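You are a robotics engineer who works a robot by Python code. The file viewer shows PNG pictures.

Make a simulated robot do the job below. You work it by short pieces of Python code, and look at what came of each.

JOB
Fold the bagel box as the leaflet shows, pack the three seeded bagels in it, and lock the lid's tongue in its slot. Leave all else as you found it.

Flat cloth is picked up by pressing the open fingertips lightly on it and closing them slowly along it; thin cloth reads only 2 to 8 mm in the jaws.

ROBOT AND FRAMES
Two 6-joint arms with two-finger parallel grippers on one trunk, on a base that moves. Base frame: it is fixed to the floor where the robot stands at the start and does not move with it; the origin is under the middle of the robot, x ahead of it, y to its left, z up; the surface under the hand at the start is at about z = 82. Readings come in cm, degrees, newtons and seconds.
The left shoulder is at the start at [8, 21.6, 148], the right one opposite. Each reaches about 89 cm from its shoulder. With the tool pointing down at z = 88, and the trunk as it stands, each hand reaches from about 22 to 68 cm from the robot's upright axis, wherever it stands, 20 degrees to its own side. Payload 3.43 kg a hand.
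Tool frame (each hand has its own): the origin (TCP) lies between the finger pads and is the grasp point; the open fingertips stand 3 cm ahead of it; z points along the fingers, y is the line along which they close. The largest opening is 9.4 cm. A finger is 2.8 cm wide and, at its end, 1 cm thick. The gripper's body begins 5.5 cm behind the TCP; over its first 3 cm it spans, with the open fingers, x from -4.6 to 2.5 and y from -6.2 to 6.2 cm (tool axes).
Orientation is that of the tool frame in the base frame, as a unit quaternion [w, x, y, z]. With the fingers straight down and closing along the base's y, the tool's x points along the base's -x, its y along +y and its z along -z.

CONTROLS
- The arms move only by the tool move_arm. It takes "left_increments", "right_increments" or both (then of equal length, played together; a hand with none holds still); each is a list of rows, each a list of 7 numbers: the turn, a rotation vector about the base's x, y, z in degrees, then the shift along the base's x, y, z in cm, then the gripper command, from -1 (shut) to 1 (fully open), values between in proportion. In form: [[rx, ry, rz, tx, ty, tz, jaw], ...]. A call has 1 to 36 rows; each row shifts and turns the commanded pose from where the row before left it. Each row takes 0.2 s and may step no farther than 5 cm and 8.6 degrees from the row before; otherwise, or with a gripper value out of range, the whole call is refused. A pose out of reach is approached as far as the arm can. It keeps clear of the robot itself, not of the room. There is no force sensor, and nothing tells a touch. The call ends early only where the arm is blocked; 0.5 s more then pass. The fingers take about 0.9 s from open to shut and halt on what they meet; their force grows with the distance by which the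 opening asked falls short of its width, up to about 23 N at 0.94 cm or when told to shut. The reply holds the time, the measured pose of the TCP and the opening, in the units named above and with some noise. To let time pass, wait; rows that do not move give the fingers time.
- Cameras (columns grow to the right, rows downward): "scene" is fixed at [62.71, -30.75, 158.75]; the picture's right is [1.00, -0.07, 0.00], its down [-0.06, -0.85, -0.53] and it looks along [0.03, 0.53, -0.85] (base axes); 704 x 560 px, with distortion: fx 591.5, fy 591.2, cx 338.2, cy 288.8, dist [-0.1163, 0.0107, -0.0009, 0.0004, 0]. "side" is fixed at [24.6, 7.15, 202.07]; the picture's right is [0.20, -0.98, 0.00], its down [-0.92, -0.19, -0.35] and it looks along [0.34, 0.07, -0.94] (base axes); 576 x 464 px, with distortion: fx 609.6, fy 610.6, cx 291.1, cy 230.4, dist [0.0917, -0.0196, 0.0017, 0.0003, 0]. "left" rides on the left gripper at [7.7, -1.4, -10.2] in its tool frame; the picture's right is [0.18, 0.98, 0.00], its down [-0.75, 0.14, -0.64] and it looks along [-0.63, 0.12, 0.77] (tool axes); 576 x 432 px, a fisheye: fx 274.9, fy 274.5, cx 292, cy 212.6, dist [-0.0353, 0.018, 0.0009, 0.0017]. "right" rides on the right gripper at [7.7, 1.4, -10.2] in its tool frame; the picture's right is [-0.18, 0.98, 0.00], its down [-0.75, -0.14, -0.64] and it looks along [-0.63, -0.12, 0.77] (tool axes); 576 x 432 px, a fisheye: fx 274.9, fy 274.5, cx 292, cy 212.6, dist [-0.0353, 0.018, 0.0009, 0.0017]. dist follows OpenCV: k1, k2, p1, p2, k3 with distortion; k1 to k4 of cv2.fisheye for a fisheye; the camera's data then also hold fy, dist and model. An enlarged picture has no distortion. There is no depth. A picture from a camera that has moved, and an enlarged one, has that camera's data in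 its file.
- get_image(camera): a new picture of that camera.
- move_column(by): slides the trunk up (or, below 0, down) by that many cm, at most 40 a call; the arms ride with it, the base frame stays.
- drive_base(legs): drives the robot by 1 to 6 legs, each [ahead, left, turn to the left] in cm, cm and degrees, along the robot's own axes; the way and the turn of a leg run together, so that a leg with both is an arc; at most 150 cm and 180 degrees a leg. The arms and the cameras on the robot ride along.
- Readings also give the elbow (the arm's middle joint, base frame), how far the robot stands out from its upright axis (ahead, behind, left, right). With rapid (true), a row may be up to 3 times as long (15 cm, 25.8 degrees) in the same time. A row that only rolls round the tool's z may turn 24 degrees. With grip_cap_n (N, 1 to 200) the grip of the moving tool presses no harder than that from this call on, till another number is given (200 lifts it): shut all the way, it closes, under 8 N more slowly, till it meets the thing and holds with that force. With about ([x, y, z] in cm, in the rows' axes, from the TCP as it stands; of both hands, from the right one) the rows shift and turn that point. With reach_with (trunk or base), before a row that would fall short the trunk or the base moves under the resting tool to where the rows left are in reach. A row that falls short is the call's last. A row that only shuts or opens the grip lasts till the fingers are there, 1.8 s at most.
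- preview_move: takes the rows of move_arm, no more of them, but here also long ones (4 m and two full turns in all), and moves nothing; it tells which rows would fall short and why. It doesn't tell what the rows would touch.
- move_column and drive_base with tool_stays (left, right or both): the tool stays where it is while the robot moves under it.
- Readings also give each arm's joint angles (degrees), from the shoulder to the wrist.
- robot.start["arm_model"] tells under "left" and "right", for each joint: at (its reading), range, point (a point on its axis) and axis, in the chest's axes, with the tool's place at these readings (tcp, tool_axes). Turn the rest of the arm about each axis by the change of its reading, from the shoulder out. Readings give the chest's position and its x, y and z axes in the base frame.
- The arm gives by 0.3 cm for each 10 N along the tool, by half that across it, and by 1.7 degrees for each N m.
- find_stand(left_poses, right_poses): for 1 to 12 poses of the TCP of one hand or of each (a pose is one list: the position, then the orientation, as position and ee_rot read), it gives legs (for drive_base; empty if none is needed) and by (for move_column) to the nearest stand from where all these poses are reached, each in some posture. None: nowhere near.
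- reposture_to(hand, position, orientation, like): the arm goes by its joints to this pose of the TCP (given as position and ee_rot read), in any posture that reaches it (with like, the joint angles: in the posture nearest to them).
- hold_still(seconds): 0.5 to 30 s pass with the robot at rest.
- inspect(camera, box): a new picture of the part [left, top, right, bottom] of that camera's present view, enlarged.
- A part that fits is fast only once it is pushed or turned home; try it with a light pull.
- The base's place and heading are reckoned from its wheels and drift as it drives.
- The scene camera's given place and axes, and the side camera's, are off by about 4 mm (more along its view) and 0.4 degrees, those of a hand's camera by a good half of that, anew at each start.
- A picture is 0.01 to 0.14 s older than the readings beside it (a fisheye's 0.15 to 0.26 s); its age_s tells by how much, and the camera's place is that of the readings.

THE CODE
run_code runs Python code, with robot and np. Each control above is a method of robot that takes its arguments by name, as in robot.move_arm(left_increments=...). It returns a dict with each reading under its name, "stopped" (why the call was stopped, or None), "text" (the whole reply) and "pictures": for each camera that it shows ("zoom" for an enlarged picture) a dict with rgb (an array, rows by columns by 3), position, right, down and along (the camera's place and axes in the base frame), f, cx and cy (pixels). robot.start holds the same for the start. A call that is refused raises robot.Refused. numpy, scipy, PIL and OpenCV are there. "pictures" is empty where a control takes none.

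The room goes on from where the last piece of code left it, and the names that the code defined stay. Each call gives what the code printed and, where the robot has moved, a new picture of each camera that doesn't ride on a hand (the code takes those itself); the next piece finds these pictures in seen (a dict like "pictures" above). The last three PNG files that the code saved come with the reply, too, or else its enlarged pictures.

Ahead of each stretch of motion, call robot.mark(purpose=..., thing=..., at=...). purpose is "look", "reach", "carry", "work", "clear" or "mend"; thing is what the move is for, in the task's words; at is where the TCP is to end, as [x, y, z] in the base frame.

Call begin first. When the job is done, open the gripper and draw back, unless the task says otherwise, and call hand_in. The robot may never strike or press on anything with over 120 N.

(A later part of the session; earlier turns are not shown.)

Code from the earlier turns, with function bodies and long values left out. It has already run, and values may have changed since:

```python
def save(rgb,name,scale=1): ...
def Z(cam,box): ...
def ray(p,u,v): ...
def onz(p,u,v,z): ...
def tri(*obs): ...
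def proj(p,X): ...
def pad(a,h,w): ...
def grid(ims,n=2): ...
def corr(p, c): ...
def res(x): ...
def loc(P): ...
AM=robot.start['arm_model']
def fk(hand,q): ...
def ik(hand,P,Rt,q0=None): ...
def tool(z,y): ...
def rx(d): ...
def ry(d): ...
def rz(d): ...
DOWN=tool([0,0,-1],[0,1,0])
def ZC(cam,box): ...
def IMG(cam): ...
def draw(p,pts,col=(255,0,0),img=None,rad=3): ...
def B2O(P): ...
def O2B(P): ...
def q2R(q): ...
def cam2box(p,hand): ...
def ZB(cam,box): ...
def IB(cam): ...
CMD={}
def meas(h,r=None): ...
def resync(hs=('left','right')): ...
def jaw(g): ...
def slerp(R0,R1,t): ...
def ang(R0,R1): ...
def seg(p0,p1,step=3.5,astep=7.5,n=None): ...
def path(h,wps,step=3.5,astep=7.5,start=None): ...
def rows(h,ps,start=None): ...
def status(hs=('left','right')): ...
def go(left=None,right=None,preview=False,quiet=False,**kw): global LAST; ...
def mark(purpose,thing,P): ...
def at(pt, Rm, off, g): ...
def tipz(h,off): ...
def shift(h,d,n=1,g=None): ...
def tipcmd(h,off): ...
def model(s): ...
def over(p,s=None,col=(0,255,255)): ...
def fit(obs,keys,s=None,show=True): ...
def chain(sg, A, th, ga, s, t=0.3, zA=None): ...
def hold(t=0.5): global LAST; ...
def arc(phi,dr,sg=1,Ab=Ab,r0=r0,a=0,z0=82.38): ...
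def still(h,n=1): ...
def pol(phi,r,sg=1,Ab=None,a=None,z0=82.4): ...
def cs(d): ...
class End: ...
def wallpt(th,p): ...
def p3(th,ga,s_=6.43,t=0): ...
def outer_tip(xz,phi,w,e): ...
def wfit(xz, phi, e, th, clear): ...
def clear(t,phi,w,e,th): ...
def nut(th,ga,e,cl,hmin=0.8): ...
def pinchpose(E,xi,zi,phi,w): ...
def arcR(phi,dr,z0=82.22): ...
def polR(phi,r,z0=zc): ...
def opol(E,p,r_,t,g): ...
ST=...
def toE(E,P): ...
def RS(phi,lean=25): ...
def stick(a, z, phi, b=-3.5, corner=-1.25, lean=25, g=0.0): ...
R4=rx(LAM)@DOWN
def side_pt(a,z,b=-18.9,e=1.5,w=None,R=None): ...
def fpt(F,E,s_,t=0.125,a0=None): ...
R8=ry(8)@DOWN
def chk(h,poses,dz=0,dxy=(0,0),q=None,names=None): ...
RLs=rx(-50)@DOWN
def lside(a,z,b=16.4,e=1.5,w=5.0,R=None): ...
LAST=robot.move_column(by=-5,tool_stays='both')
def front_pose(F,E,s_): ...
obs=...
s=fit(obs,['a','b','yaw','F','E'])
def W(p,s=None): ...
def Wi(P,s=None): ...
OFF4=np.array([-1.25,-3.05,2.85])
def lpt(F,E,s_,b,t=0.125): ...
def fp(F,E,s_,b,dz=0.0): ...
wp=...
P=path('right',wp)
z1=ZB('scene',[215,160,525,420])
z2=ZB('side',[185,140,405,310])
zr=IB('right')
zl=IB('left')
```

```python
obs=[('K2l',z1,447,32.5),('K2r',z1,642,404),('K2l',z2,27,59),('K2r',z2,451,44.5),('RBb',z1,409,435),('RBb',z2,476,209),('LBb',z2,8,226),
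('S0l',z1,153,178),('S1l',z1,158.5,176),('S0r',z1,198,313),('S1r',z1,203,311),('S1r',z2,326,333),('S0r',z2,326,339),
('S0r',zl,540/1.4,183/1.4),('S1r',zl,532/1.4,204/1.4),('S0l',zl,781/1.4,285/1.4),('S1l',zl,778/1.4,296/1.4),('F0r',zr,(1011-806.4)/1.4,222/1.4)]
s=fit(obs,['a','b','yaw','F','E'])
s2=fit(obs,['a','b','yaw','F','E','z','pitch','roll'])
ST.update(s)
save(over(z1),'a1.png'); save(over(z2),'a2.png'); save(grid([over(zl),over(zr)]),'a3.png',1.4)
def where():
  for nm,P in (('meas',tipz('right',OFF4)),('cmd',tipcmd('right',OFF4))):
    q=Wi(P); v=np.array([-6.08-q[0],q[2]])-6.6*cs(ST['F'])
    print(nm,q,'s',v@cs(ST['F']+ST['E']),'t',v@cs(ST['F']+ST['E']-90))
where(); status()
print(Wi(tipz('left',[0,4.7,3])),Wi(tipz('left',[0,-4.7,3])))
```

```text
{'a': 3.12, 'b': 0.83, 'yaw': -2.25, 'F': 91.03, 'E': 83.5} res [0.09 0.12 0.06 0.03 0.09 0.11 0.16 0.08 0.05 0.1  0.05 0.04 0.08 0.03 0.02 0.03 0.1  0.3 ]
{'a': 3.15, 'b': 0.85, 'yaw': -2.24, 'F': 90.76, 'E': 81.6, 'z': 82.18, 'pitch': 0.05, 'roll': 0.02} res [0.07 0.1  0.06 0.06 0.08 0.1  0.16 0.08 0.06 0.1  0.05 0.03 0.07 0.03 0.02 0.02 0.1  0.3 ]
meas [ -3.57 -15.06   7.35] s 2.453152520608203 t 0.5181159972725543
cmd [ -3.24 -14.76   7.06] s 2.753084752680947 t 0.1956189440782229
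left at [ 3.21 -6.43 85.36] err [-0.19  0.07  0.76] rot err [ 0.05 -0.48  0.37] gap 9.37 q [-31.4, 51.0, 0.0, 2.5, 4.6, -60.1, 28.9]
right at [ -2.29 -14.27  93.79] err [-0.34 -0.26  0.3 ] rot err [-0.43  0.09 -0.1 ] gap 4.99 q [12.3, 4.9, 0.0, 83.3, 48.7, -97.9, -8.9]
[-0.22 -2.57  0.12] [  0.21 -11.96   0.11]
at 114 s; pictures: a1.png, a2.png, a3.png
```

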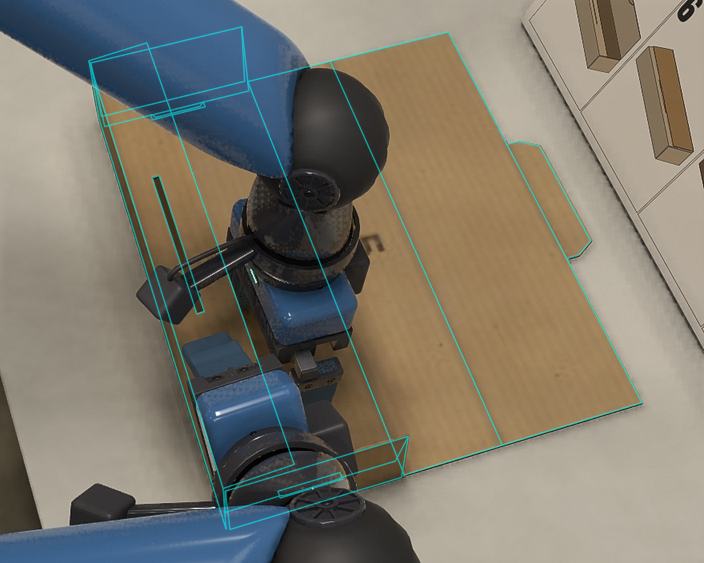

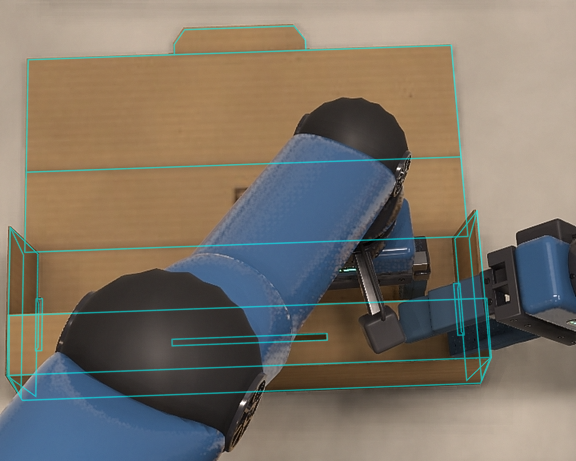

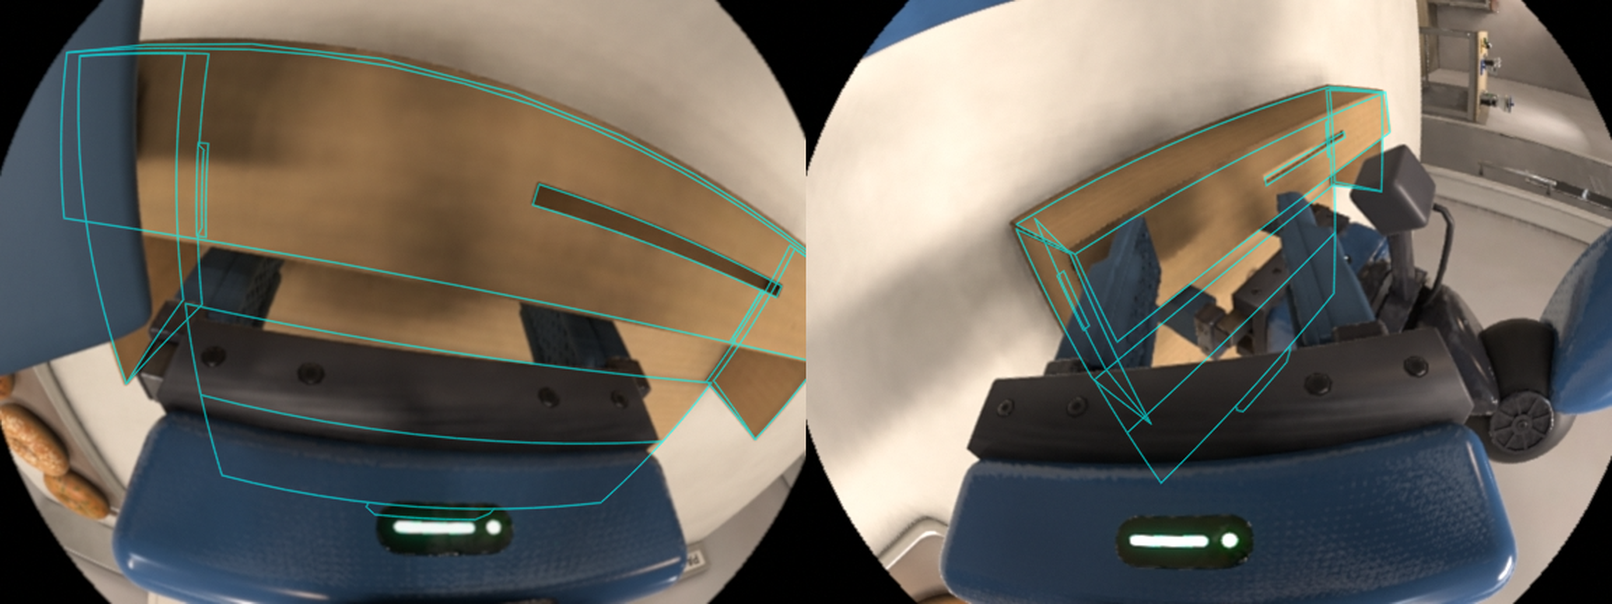

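```python
z3=ZB('scene',[260,260,340,350]); z4=ZB('side',[310,240,380,290])
Pl,Rl=meas('left'); Pr,Rr=meas('right')
cc=Pl+Rl@np.array([7.7,-1.4,-10.2]); Rc=Rl@np.array([[0.18,0.98,0],[-0.75,0.14,-0.64],[-0.63,0.12,0.77]]).T
print(cc)
def cube(h=1.25,z0=-2.6,z1=-0.1): return [cc+Rc@np.array([x,y,z]) for x in(-h,h) for y in(-h,h) for z in(z0,z1)]
tips=[Pr+Rr@np.array([x,y,3]) for x in(-1.4,1.4) for y in(2.5,3.5)]
im=draw(z3,cube()); im=draw(z3,tips,(0,255,0),im); save(im,'a1.png')
im=draw(z4,cube()); im=draw(z4,tips,(0,255,0),im); save(im,'a2.png')
print(np.array(cube())); print(np.array(tips))
```

```text
[-3.08 -7.88 96.48]
[[-5.24 -9.6  97.98]
 [-3.93 -9.29 95.86]
 [-3.17 -9.24 99.32]
 [-1.86 -8.93 97.2 ]
 [-5.7  -7.16 98.04]
 [-4.39 -6.85 95.92]
 [-3.63 -6.79 99.38]
 [-2.33 -6.48 97.26]]
[[ -0.88 -10.37  93.75]
 [ -0.88  -9.72  94.51]
 [ -3.68 -10.36  93.75]
 [ -3.68  -9.71  94.51]]
at 114 s; pictures: a1.png, a2.png
```

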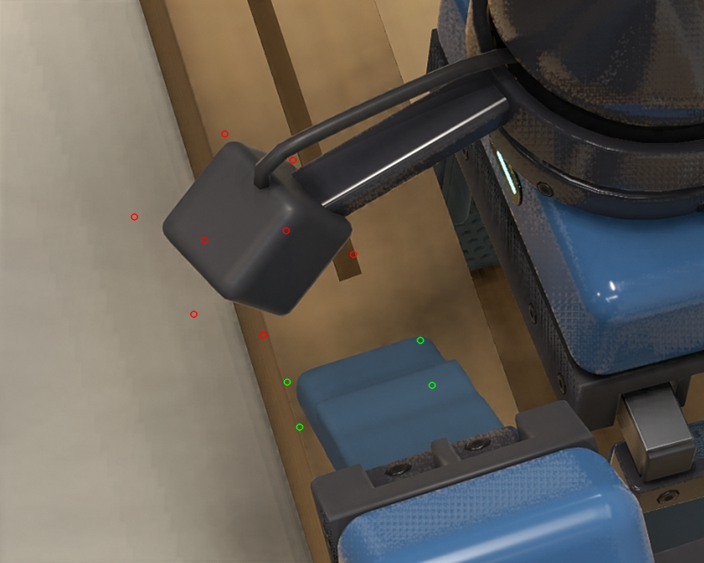

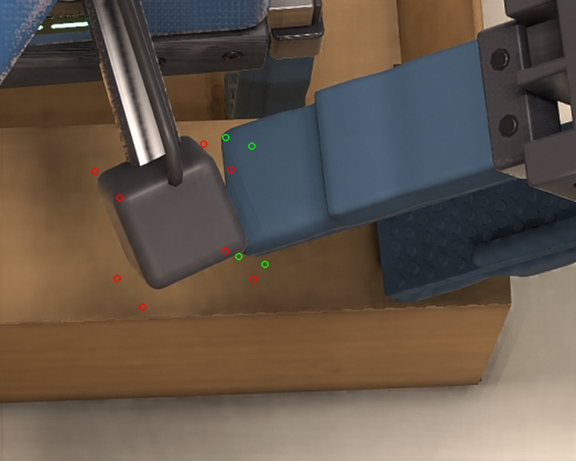

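```python
OFF4=np.array([-1.3,-3.5,2.85]); R58=rx(58)@DOWN
def fp(F,E,s_,b=-15.35,dz=0.0,R=None): return at(lpt(F,E,s_,b)+[0,0,dz],R58 if R is None else R,OFF4,5.0)
wp=[fp(90,72,2.45,R=rx(53)@DOWN)+[0.9],fp(90,58,2.5,R=rx(56)@DOWN)+[0.9],fp(90,48,2.9)+[0.9],fp(90,46,4.1)+[0.6]]
P=path('right',wp)
print(len(P)); chk('right',wp)
mark('mend','bagel box: ledge',wp[-1][0])
go(left=still('left'),right=P)
hold(0.5)
def look(b1=[215,140,525,400],b2=[175,130,395,300]):
    global z1,z2,zr,zl
    z1=ZB('scene',b1); z2=ZB('side',b2); zr=IB('right'); zl=IB('left')
    show()
def show():
    save(over(z1),'a1.png'); save(over(z2),'a2.png'); save(grid([over(zl),over(zr)]),'a3.png',1.4)
ST.update(F=90,E=46)
look(); where()
```

```text
7
   right  [ -2.6 -14.5  94.3] [ 14.   5.   0.  82.  52. -99. -11.] 0.0
   right  [ -2.8 -14.8  94.8] [  15.    5.    0.   81.   55. -100.  -11.] 0.0
   right  [ -2.8 -14.9  95.4] [  16.    6.    0.   81.   56. -101.  -12.] 0.0
   right  [ -2.  -14.9  96.3] [  15.    7.    0.   81.   57. -102.  -10.] 0.0
left at [ 3.21 -6.43 85.36] err [-0.19  0.07  0.76] rot err [-0.04 -0.24  0.27] gap 9.37 q [-31.5, 51.1, 0.0, 2.4, 4.6, -60.2, 28.9]
right at [ -2.26 -14.91  96.37] err [-0.26  0.03  0.08] rot err [ 0.1   0.02 -0.04] gap 5.01 q [15.9, 6.0, 0.0, 82.3, 56.7, -102.2, -10.0]
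meas [ -3.47 -15.32   9.62] s 3.9762766595410053 t 0.3616871434463953
cmd [ -3.22 -15.35   9.54] s 4.099999999999996 t 0.124999999999996
at 116 s; pictures: scene, side, a1.png, a2.png, a3.png
```

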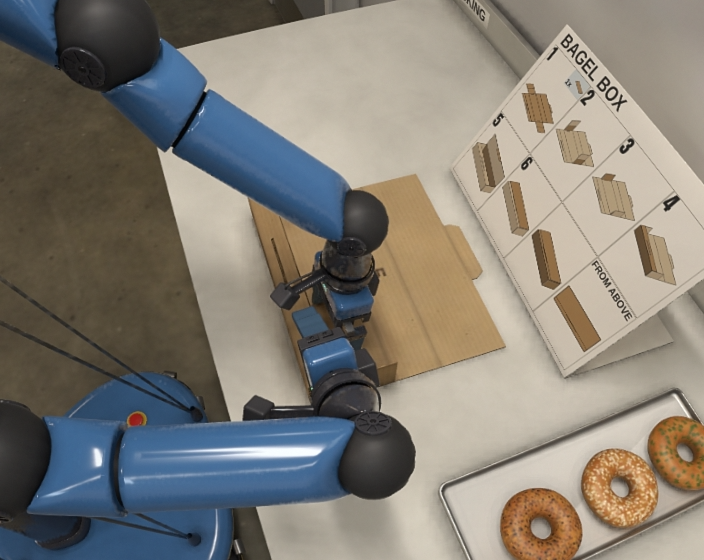

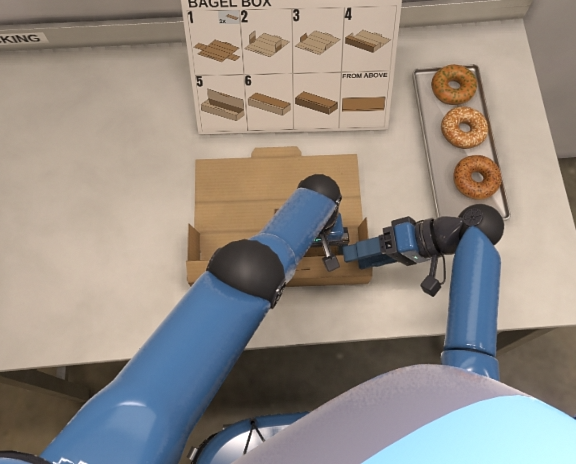

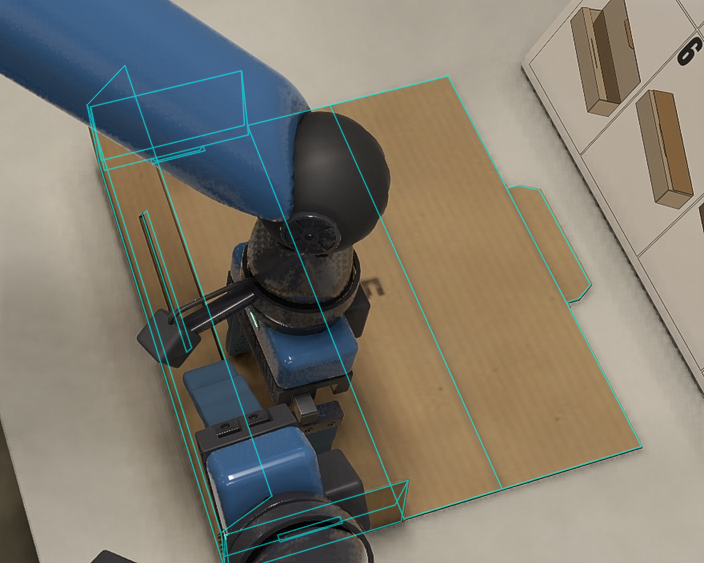

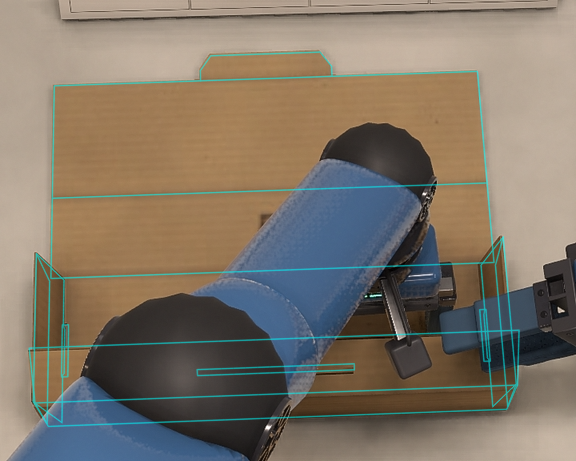

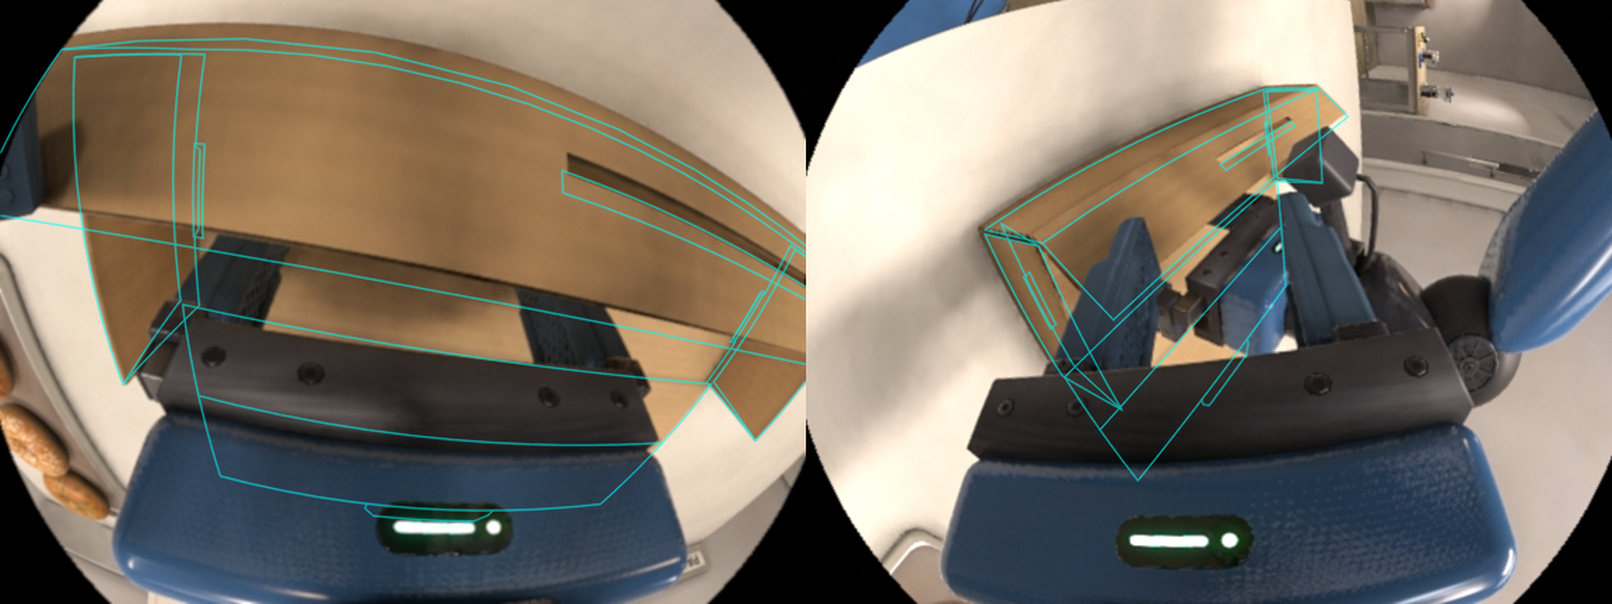

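```python
obs=[('S0r',zl,567/1.4,154/1.4),('S1r',zl,566/1.4,174/1.4),('S0l',z1,141,216),('S0r',z2,353,368),('F1r',zr,(1036-806.4)/1.4,238/1.4),('F1l',z1,86,106)]
s=fit(obs,['F','E']); ST.update(s); where(); show()
```

```text
{'F': 88.38, 'E': 48.34} res [0.15 0.18 0.13 0.28 0.22 0.14]
meas [ -3.47 -15.32   9.62] s 4.108851506036332 t 0.2859984264877471
cmd [ -3.22 -15.35   9.54] s 4.235550383162941 t 0.05089065676925397
at 116 s; pictures: a1.png, a2.png, a3.png
```

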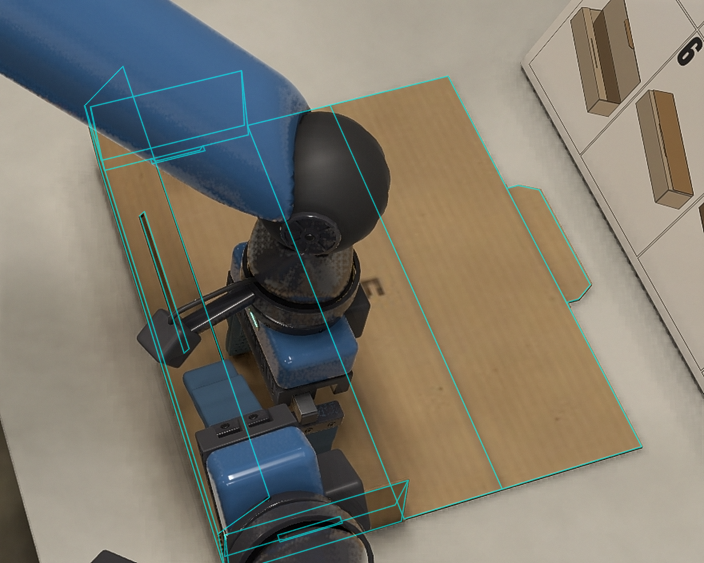

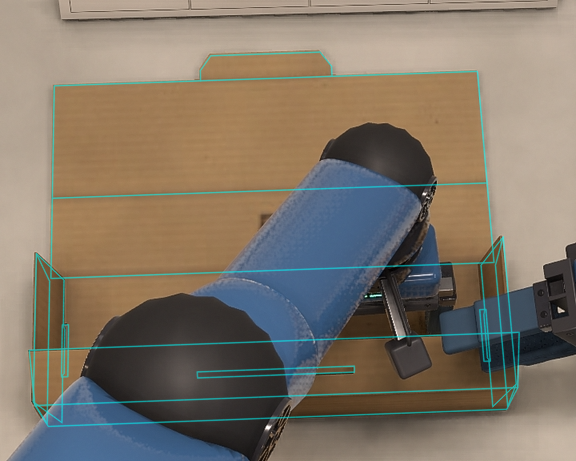

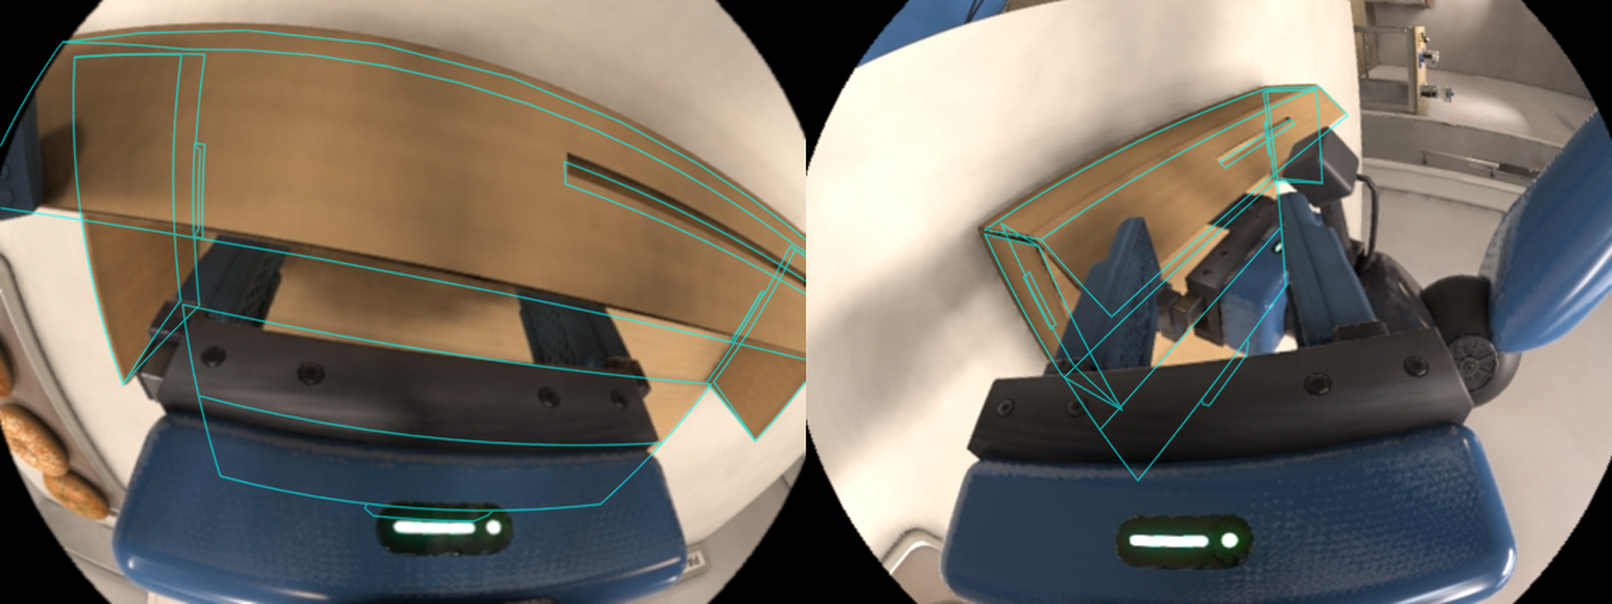

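```python
FE=[(87,60),(85,75),(81,90),(74,100),(65,106),(57,108),(50,110),(45,116),(42,127)]
wp=[fp(F,E,4.1)+[1.1] for F,E in FE]
P=path('right',wp); print(len(P)); chk('right',[wp[0],wp[-1],fp(20,159,4.1)])
mark('work','bagel box: ledge',wp[-1][0])
go(left=still('left'),right=P)
hold(0.5)
ST.update(F=42,E=127)
look(); where()
```

```text
9
   right  [ -1.8 -14.9  95.7] [  15.    7.    0.   80.   56. -101.  -11.] 0.0
   right  [ -5.8 -14.8  92.1] [ 17.   2.   0.  79.  55. -99. -16.] 0.0
   right  [ -7.  -14.7  89.2] [ 17.   2.   0.  74.  55. -97. -21.] 0.0
left at [ 3.21 -6.43 85.36] err [-0.19  0.07  0.76] rot err [-0.04 -0.24  0.27] gap 9.37 q [-31.5, 51.1, 0.0, 2.4, 4.6, -60.2, 28.9]
right at [ -6.12 -14.8   92.21] err [-0.36 -0.    0.14] rot err [ 0.08 -0.55  0.05] gap 4.9 q [17.5, 1.1, 0.0, 80.6, 55.5, -99.7, -16.7]
meas [ -7.29 -15.35   5.47] s 3.8308649671353194 t 0.32394783106251024
cmd [ -6.98 -15.35   5.32] s 4.1000000000000005 t 0.12499999999999445
at 119 s; pictures: scene, side, a1.png, a2.png, a3.png
```

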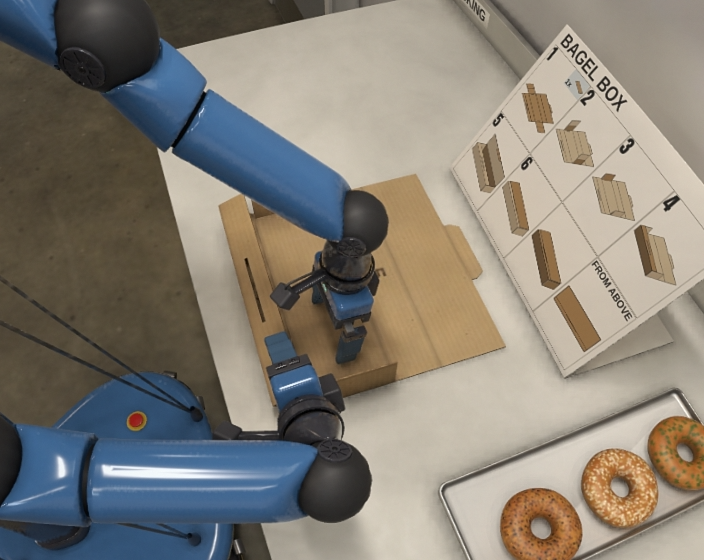

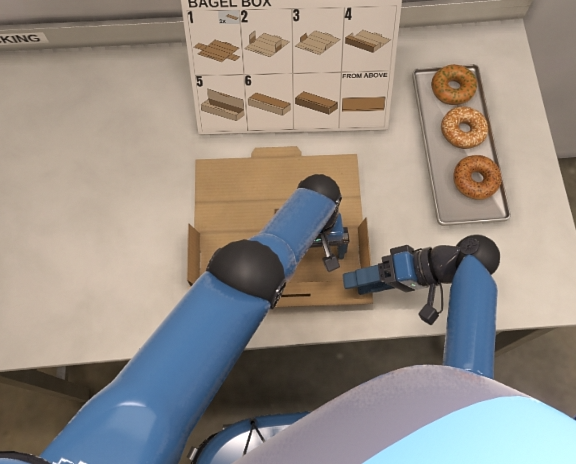

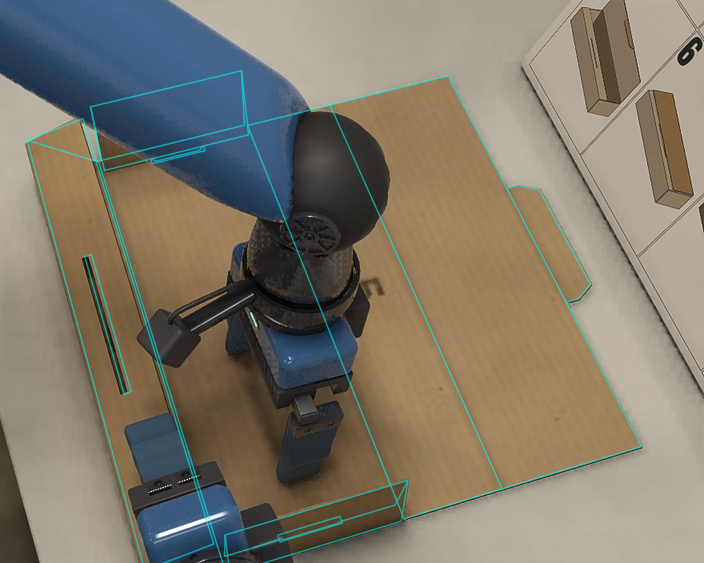

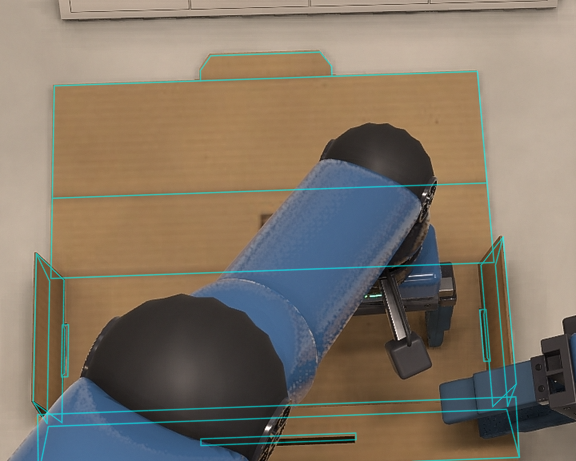

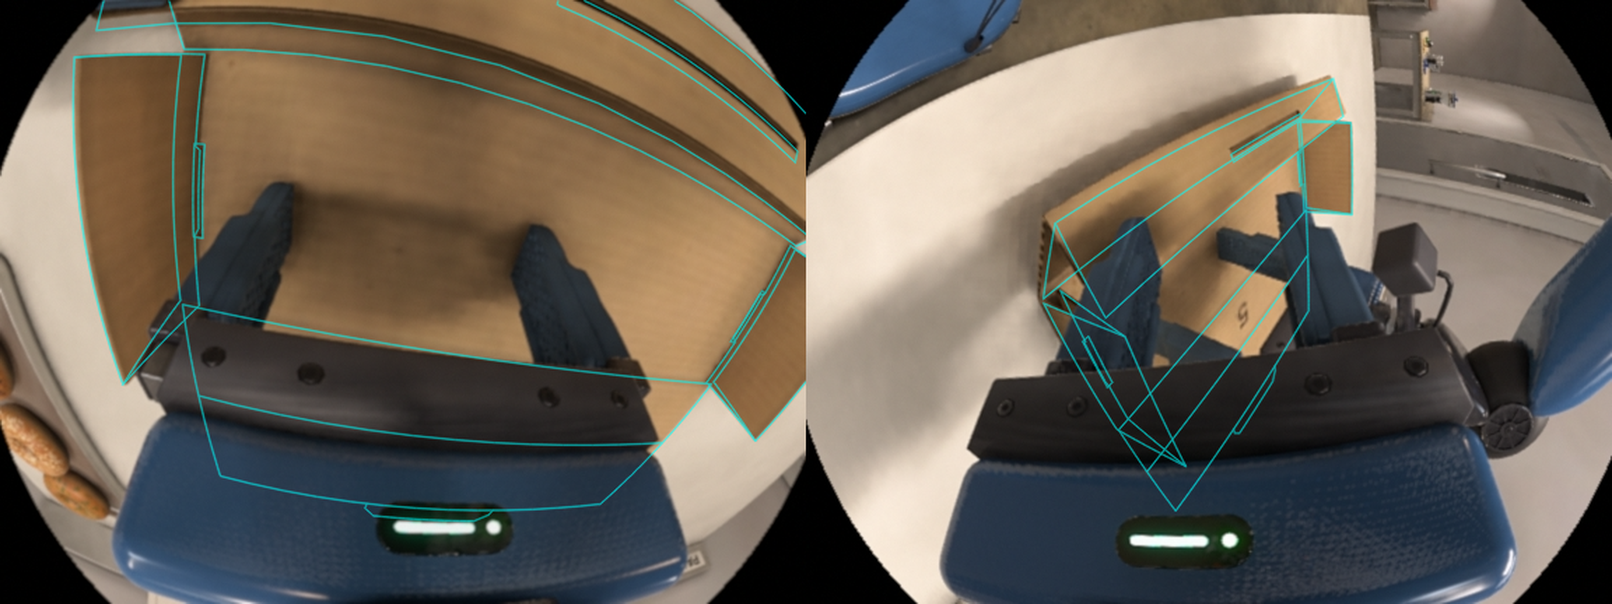

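```python
FE=[(38,139),(31,148),(23,156),(17,162),(12,167)]
wp=[fp(F,E,4.15)+[1.0] for F,E in FE]
P=path('right',wp); print(len(P)); chk('right',[wp[-1]])
mark('work','bagel box: ledge',wp[-1][0])
go(left=still('left'),right=P)
hold(0.5)
ST.update(F=12,E=165)
look([195,140,525,440],[175,135,405,325]); where()
```

```text
5
   right  [ -7.2 -14.7  88.3] [ 17.   2.   0.  72.  54. -96. -23.] 0.0
left at [ 3.21 -6.43 85.36] err [-0.19  0.07  0.76] rot err [-0.04 -0.24  0.27] gap 9.37 q [-31.5, 51.1, 0.0, 2.4, 4.6, -60.2, 28.9]
right at [ -7.32 -14.86  88.52] err [-0.15 -0.12  0.2 ] rot err [ 0.02 -0.58 -0.12] gap 4.97 q [18.0, 1.0, 0.0, 73.7, 54.5, -96.0, -22.7]
meas [ -8.49 -15.47   1.77] s 4.057233510228873 t 0.18116138500585752
cmd [ -8.39 -15.35   1.57] s 4.151834369217058 t -0.019909057938004016
at 121 s; pictures: scene, side, a1.png, a2.png, a3.png
```

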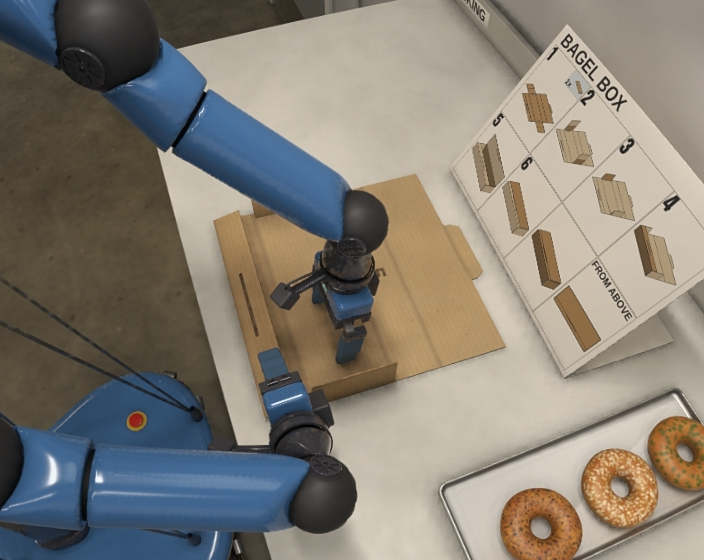

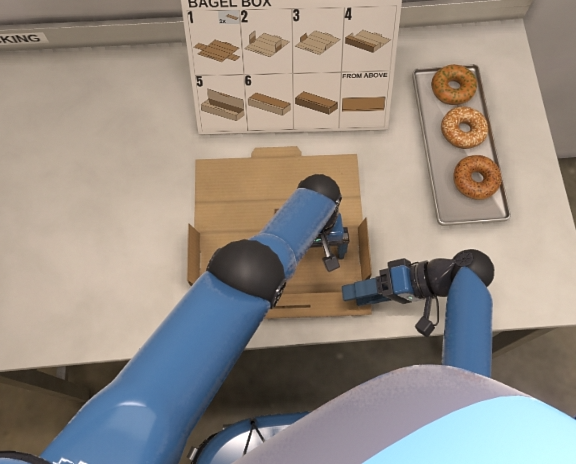

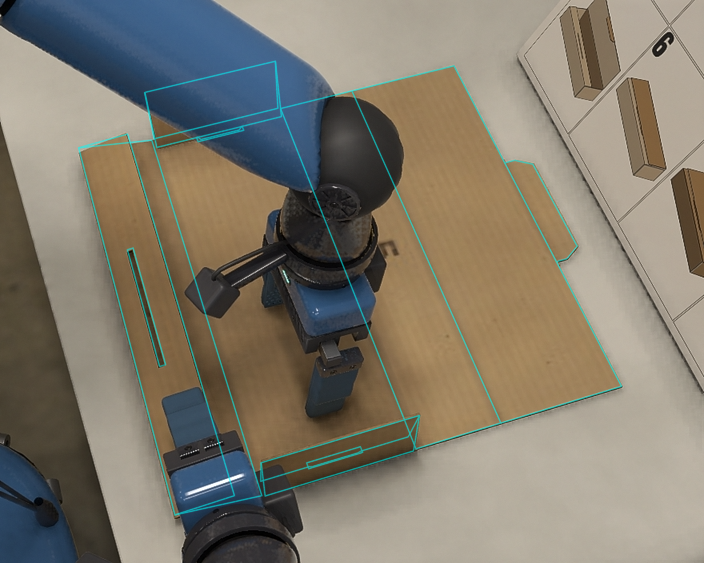

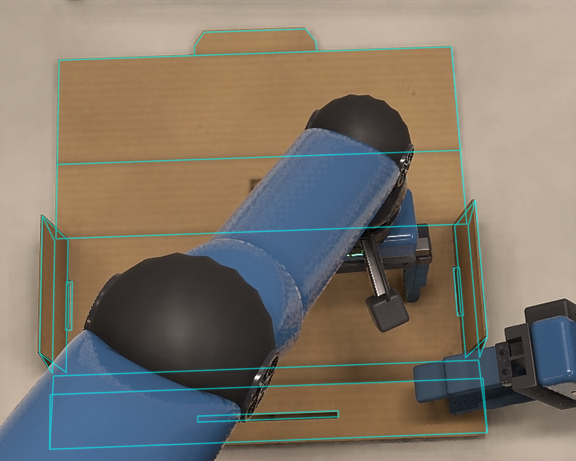

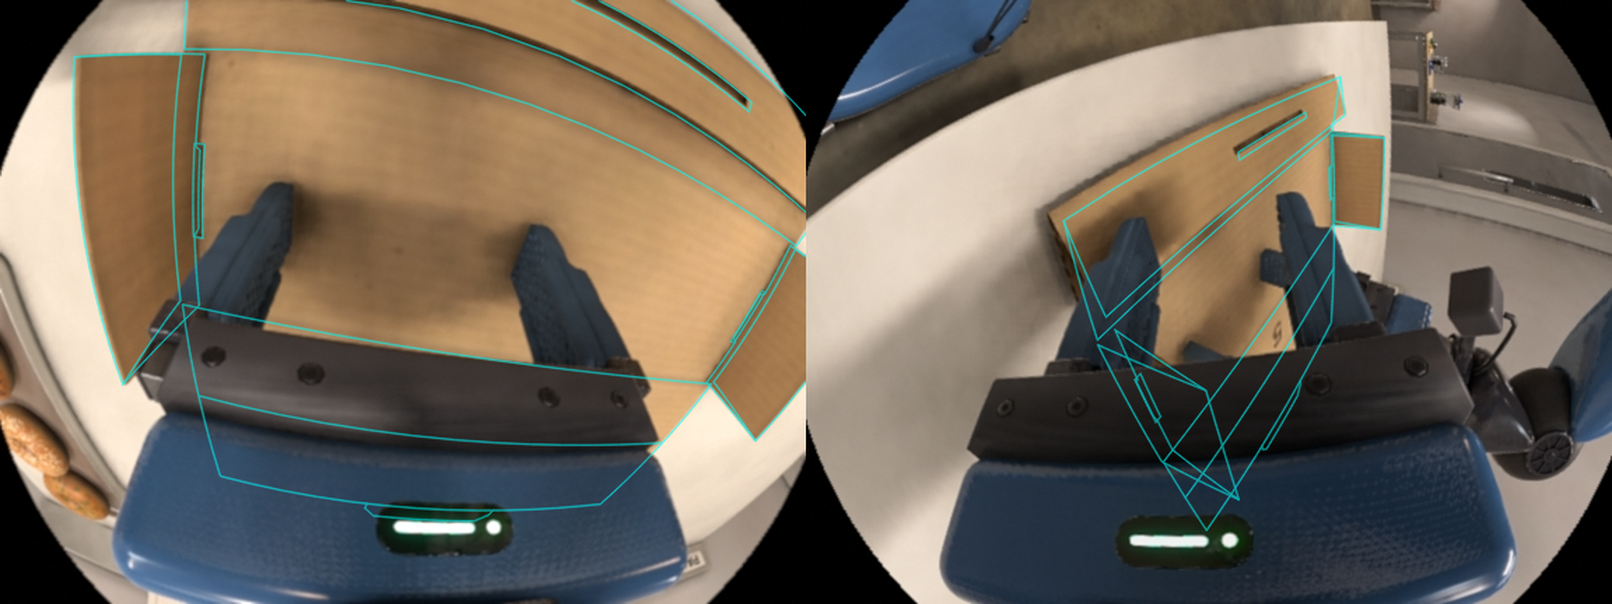

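```python
print(O2B(LAST['chest position']))
print([ (j['range']) for j in robot.start['arm_model']['left']['joints']] if 'joints' in robot.start['arm_model']['left'] else robot.start['arm_model']['left'].keys())
def PIT(d): return ry(-d)   # lean the top of the hand toward the robot
print(PIT(20)@DOWN[:,2])
for dz in(-10,-15,-20,-25):
    print('dz',dz)
    for pit in (0,15):
        R=PIT(pit)@RLs
        Ls=[lside(*W([21.0,0,6])[[0,2]],b=19.0,R=R),lside(*W([6.2,0,15.5])[[0,2]],b=18.5,R=R),lside(*W([-1,0,7])[[0,2]],b=17,R=R)]
        chk('left',Ls,dz=dz,q=[-10,35,0,50,-40,-90,10])
    Rh=PIT(30)@DOWN; Rt=PIT(45)@rz(90)@DOWN; Rt2=PIT(-15)@rz(90)@DOWN
    chk('right',[CMD['right'],at(W([0.5,8,0.8]),Rh,[0,0,3],9.4),at(W([2,0,8]),Rt2,[0,0,3],4),at(W([2,0,7]),Rt,[0,0,3],4)],dz=dz)
```

```text
[-47.95  -0.33 147.49]
dict_keys(['at', 'range', 'point', 'axis', 'slides', 'tcp', 'tool_axes'])
[ 0.34  0.   -0.94]
dz -10
   left  [25.3 18.5 91.1] [ 11.  57.   0.  13.  48. -76. -22.] 4.27
   left  [ 10.6  18.  100.6] [  14.   65.    0.    2.   49. -100.  -27.] 7.62
   left  [ 3.4 16.5 92.1] [ 15.  54.   0.   2.  49. -97. -35.] 9.1
   left  [24.6 18.5 91.4] [ 12.  56.   0.  12.  53. -73. -36.] 1.78
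   left  [  9.8  18.  100.9] [ 16.  63.   0.   2.  54. -98. -41.] 10.14
   left  [ 2.6 16.5 92.4] [ 17.  51.   0.   2.  56. -94. -52.] 11.34
   right  [ -7.2 -14.7  88.3] [  17.   -2.    0.   95.   58. -106.   -7.] 0.0
   right  [ 2.4  8.8 85.7] [-44.  14.   0.  83. -21. -75.  45.] 0.0
   right  [ 5.9  0.8 93.2] [ -24.   36.    0.   66.    7. -115.  -64.] 0.0
   right  [ 3.   0.8 91.4] [-38.   2.   0. 103. -28. -69. -50.] 0.0
dz -15
   left  [25.3 18.5 91.1] [ 11.  61.   0.  12.  48. -82. -20.] 2.77
   left  [ 10.6  18.  100.6] [  13.   69.    0.    2.   48. -106.  -23.] 8.97
   left  [ 3.4 16.5 92.1] [  14.   58.    0.    2.   49. -103.  -32.] 11.04
   left  [24.6 18.5 91.4] [ 12.  60.   0.  12.  53. -78. -33.] 0.19
   left  [  9.8  18.  100.9] [  15.   68.    0.    2.   53. -103.  -37.] 11.56
   left  [ 2.6 16.5 92.4] [  16.   56.    0.    2.   55. -101.  -48.] 13.38
   right  [ -7.2 -14.7  88.3] [  17.   -2.    0.  104.   60. -111.    1.] 0.0
   right  [ 2.4  8.8 85.7] [-44.  15.   0.  91. -20. -83.  42.] 0.0
   right  [ 5.9  0.8 93.2] [ -24.   37.    0.   69.    7. -115.  -63.] 3.32
   right  [ 3.   0.8 91.4] [-38.   3.   0. 110. -27. -77. -54.] 0.0
dz -20
   left  [25.3 18.5 91.1] [ 11.  65.   0.  12.  48. -87. -17.] 1.5
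   left  [ 10.6  18.  100.6] [  13.   74.    0.    2.   49. -110.  -19.] 10.06
   left  [ 3.4 16.5 92.1] [  13.   62.    0.    2.   49. -109.  -28.] 12.77
   left  [24.6 18.5 91.4] [ 12.  52.   0.  38.  52. -90. -19.] 0.0
   left  [  9.8  18.  100.9] [  15.   28.    0.   99.   59. -114.   10.] 0.0
   left  [ 2.6 16.5 92.4] [  16.   12.    0.  107.   56. -110.    3.] 0.0
   right  [ -7.2 -14.7  88.3] [  17.   -0.    0.  111.   63. -115.   10.] 0.0
   right  [ 2.4  8.8 85.7] [-44.  17.   0.  97. -20. -91.  39.] 0.0
   right  [ 5.9  0.8 93.2] [ -24.   38.    0.   74.    9. -115.  -62.] 6.42
   right  [ 3.   0.8 91.4] [-38.   6.   0. 116. -26. -85. -58.] 0.0
dz -25
   left  [25.3 18.5 91.1] [ 11.  69.   0.  12.  49. -92. -14.] 0.46
   left  [ 10.6  18.  100.6] [  12.   78.    0.    2.   49. -114.  -15.] 10.89
   left  [ 3.4 16.5 92.1] [  13.   67.    0.    2.   49. -114.  -24.] 14.28
   left  [24.6 18.5 91.4] [ 12.  51.   0.  48.  52. -95. -12.] 0.0
   left  [  9.8  18.  100.9] [  15.   32.    0.  102.   62. -115.   17.] 0.85
   left  [ 2.6 16.5 92.4] [  16.   16.    0.  112.   59. -115.   10.] 0.0
   right  [ -7.2 -14.7  88.3] [  17.    0.    0.  119.   67. -115.   18.] 1.31
   right  [ 2.4  8.8 85.7] [-44.  20.   0. 103. -20. -99.  36.] 0.0
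   right  [ 5.9  0.8 93.2] [ -23.   38.    0.   81.   10. -115.  -61.] 9.29
   right  [ 3.   0.8 91.4] [-38.  10.   0. 121. -26. -93. -62.] 0.0
at 121 s; pictures: none, as the robot has not moved
```

```python
CH=O2B(LAST['chest position'])
def sol(h,p,dz,da=0,db=0):
    q0=[0,30,0,75,40 if h=='left' else 0,-85,0]
    q,e=ik(h,np.array(p[0])-(CH+[da,db,dz]),p[1],q0); return q,e
def RL(lean,yaw=0,pit=0): return rz(yaw)@PIT(pit)@rx(-lean)@DOWN
print(RL(65,25)[:,2], AM['left']['range'])
def lp(pt,R,e=2.5,w=9.4): return at(pt,R,[1.25,w/2,3-e],w)
for dz in(-10,-14,-17,-20):
    print('dz',dz)
    for yaw in (15,25,35):
        q,e=sol('left',lp(W([21.3,17.7,2.5]),RL(65,yaw)),dz); print('  L1 yaw',yaw,q.round(0),round(e,2))
    for nm,pt,R in (('L2',[6.2,17.7,15.5],RL(58,0)),('L3',[-1,17.7,8.5],RL(55,0)),('L3y',[-1,17.7,8.5],RL(55,10)),('L4',[5,17.7,8.5],RL(55,0))):
        q,e=sol('left',lp(W(pt),R),dz); print('  ',nm,q.round(0),round(e,2))
    for nm,p in (('R0',[CMD['right'][0]+[0,0,1.8],R58]),('R2',at(W([2,0,8]),PIT(-15)@rz(90)@DOWN,[0,0,3],4)),('R2b',at(W([2,0,8]),PIT(-5)@rz(90)@DOWN,[0,0,3],4))):
        q,e=sol('right',p,dz); print('  ',nm,q.round(0),round(e,2))
```

```text
[ 0.38 -0.82 -0.42] [[-107.0, 107.0], [-66.0, 124.0], [0.0, 0.0], [2.0, 147.0], [-164.0, 164.0], [-115.0, 115.0], [-172.0, 172.0]]
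dz -10
  L1 yaw 15 [ 11.  52.   0.  13.  68. -67. -22.] 4.51
  L1 yaw 25 [ 11.  51.   0.  12.  72. -62. -20.] 2.77
  L1 yaw 35 [ 11.  49.   0.  12.  76. -56. -19.] 1.03
   L2 [  14.   30.    0.   76.   61. -110.    7.] 0.0
   L3 [  15.   16.    0.   85.   57. -109.    1.] 0.0
   L3y [  16.   12.    0.   91.   57. -102.    8.] 0.0
   L4 [  13.   26.    0.   70.   56. -104.   -2.] 0.0
   R0 [  17.   -2.    0.   98.   58. -108.   -4.] 0.0
   R2 [ -24.   36.    0.   66.    7. -115.  -64.] 0.0
   R2b [ -26.   29.    0.   78.    2. -112.  -64.] 0.0
dz -14
  L1 yaw 15 [ 12.  55.   0.  12.  67. -72. -20.] 3.01
  L1 yaw 25 [ 12.  54.   0.  12.  71. -66. -17.] 1.2
  L1 yaw 35 [ 11.  44.   0.  30.  70. -62.  -5.] 0.0
   L2 [  14.   31.    0.   81.   63. -113.   13.] 0.0
   L3 [  15.   17.    0.   91.   59. -113.    8.] 0.0
   L3y [  16.   14.    0.   97.   58. -106.   14.] 0.0
   L4 [  13.   27.    0.   77.   57. -108.    4.] 0.0
   R0 [  17.   -2.    0.  105.   61. -112.    3.] 0.0
   R2 [ -24.   37.    0.   68.    7. -115.  -63.] 2.67
   R2b [ -26.   30.    0.   83.    3. -115.  -63.] 1.21
dz -17
  L1 yaw 15 [ 12.  57.   0.  12.  67. -75. -18.] 1.99
  L1 yaw 25 [ 12.  56.   0.  12.  70. -69. -15.] 0.12
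  L1 yaw 35 [ 11.  40.   0.  43.  66. -66.   4.] 0.0
   L2 [  14.   33.    0.   84.   65. -115.   17.] 0.0
   L3 [  15.   19.    0.   95.   61. -115.   12.] 0.0
   L3y [  16.   15.    0.  100.   59. -109.   18.] 0.0
   L4 [  13.   28.    0.   81.   59. -111.    8.] 0.0
   R0 [  17.   -1.    0.  110.   63. -114.    8.] 0.0
   R2 [ -24.   38.    0.   70.    8. -115.  -63.] 4.59
   R2b [ -26.   30.    0.   86.    3. -115.  -63.] 3.0
dz -20
  L1 yaw 15 [ 12.  59.   0.  12.  67. -78. -16.] 1.04
  L1 yaw 25 [ 12.  48.   0.  34.  66. -75.  -2.] 0.0
  L1 yaw 35 [ 11.  39.   0.  51.  63. -68.  10.] 0.0
   L2 [  14.   34.    0.   87.   67. -115.   22.] 0.43
   L3 [  15.   19.    0.   99.   63. -115.   17.] 0.83
   L3y [  16.   17.    0.  104.   61. -111.   23.] 0.0
   L4 [  13.   29.    0.   84.   60. -113.   13.] 0.0
   R0 [  17.   -0.    0.  114.   65. -115.   13.] 0.49
   R2 [ -24.   38.    0.   74.    9. -115.  -62.] 6.42
   R2b [ -26.   30.    0.   90.    3. -115.  -63.] 4.71
at 121 s; pictures: none, as the robot has not moved
```

```python
ql=np.array(LAST['left_joint angles']); p0,R0_,pts=fk('left',ql); Pm,Rm_=meas('left')
print('fk',p0+CH,'meas',Pm)
def arc(d,j4=2.4):
    q=ql.copy(); q[1]+=d; q[5]-=d; q[3]=j4; q[1]-=(j4-ql[3])*0.5; q[5]-=(j4-ql[3])*0.5
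    p,R,_=fk('left',q); return [Pm+p-p0,R8,9.4],q
for j4 in (2.4,7):
    Lp=[arc(d,j4)[0] for d in (0.6,2,4,6.5,9,11.5,13)]
    print([p[0].round(1) for p in Lp])
    go(left=Lp,preview=True)
HP=np.array([[x,y,3] for x in(-1.4,1.4) for y in(-5.7,5.7)]+[[x,y,-5.5] for x in(-4.6,2.5) for y in(-6.2,6.2)]+[[8.5,-1.4,-10]])
qs=arc(13,5)[1]
tgt=lp(W([20.3,21.5,5.0]),RL(65,35)); qt,e=sol('left',tgt,-10); print(qt.round(0),e,tgt[0])
for t in np.linspace(0,1,9):
    p,R,_=fk('left',qs+(qt-qs)*t); X=p+CH+HP@R.T; print(round(t,2),(p+CH).round(1),'lowest',X[np.argmin(X[:,2])].round(1),'max a',X[:,0].max().round(1))
```

```text
fk [ 3.2  -6.9  85.47] meas [ 3.21 -6.43 85.36]
[array([ 3.6, -6.7, 85.9]), array([ 4.4, -7.2, 87.3]), array([ 5.6, -7.9, 89.2]), array([ 6.9, -8.8, 91.7]), array([ 8.2, -9.6, 94.3]), array([  9.3, -10.3,  96.9]), array([ 10. , -10.7,  98.6])]
7 rows left hand would fall short: row 1 (row 1: joint 3 at its end (1 is at the shoulder); short by 0.8 cm and 0.0 degrees; another posture of the arm reaches the last pose; with reach_with the robot looks for a place from which the rows are in reach)
[array([ 3.6, -6.7, 85.7]), array([ 4.4, -7.2, 87. ]), array([ 5.6, -8. , 89. ]), array([ 6.9, -8.8, 91.5]), array([ 8.2, -9.6, 94.1]), array([  9.4, -10.4,  96.7]), array([ 10. , -10.8,  98.3])]
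7 rows left hand would fall short: row 1 (row 1: joint 3 at its end (1 is at the shoulder); short by 0.8 cm and 0.0 degrees; another posture of the arm reaches the last pose; with reach_with the robot looks for a place from which the rows are in reach)
[ 15.  51.   0.  12.  74. -62. -18.] 0.005496781225321074 [26.15 20.98 91.74]
0.0 [ 10.  -11.2  98.5] lowest [11.1 -5.6 95.3] max a 15.4
0.12 [11.8 -8.7 97.8] lowest [12.4 -3.5 93.8] max a 17.6
0.25 [13.8 -5.9 97.5] lowest [14.  -1.4 92.7] max a 20.0
0.38 [16.  -2.9 97.6] lowest [16.   0.9 92.2] max a 22.4
0.5 [18.4  0.6 98. ] lowest [18.2  3.6 92.1] max a 24.6
0.62 [20.7  4.7 98.7] lowest [20.7  6.9 92.4] max a 26.5
0.75 [22.9  9.4 99.6] lowest [23.2 10.9 93.1] max a 27.9
0.88 [ 24.8  14.8 100.6] lowest [25.5 15.8 94.1] max a 28.7
1.0 [ 26.1  21.  101.7] lowest [25.2 19.9 95.3] max a 30.2
at 121 s; pictures: scene, side
```

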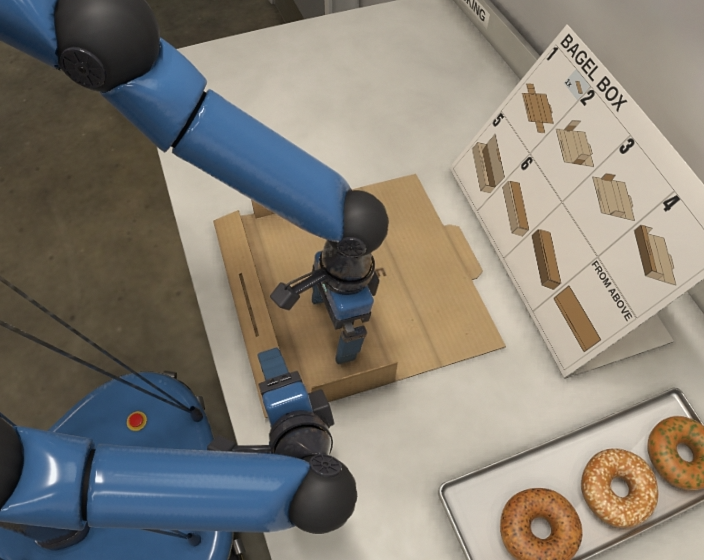

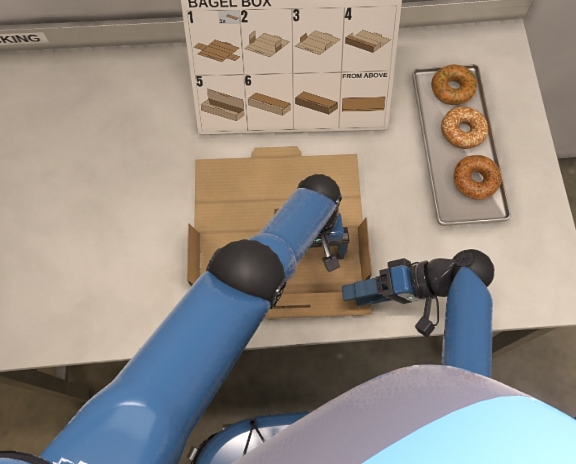

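```python
def arc(d,d1=0,j4=4.0):
    q=ql.copy(); q[0]+=d1; q[1]+=d; q[5]-=d; q[3]=j4; q[1]-=(j4-ql[3])*0.5; q[5]-=(j4-ql[3])*0.5
    chest=CH
    # wrist on its sphere, tool held at R8
    p,R,pts=fk('left',q); _,_,pts0=fk('left',ql)
    return [CMD['left'][0]+pts[5]-pts0[5],R8,9.4],q
Lp=[arc(d,d1)[0] for d,d1 in ((0.5,0),(1.5,0),(3.2,0),(5.5,0.5),(8,1.5),(10.5,3),(13,5),(15.5,7.5),(17,9.5))]
print([p[0].round(1) for p in Lp])
go(left=Lp,preview=True)
```

```text
[array([ 3.7, -6.7, 85. ]), array([ 4.3, -7.1, 85.9]), array([ 5.3, -7.7, 87.6]), array([ 6.9, -8. , 89.9]), array([ 8.7, -7.9, 92.4]), array([10.7, -7.3, 95. ]), array([12.9, -6. , 97.7]), array([ 15.1,  -4. , 100.4]), array([ 16.6,  -2.2, 102.1])]
9 rows every row is in reach
at 121 s; pictures: scene, side
```

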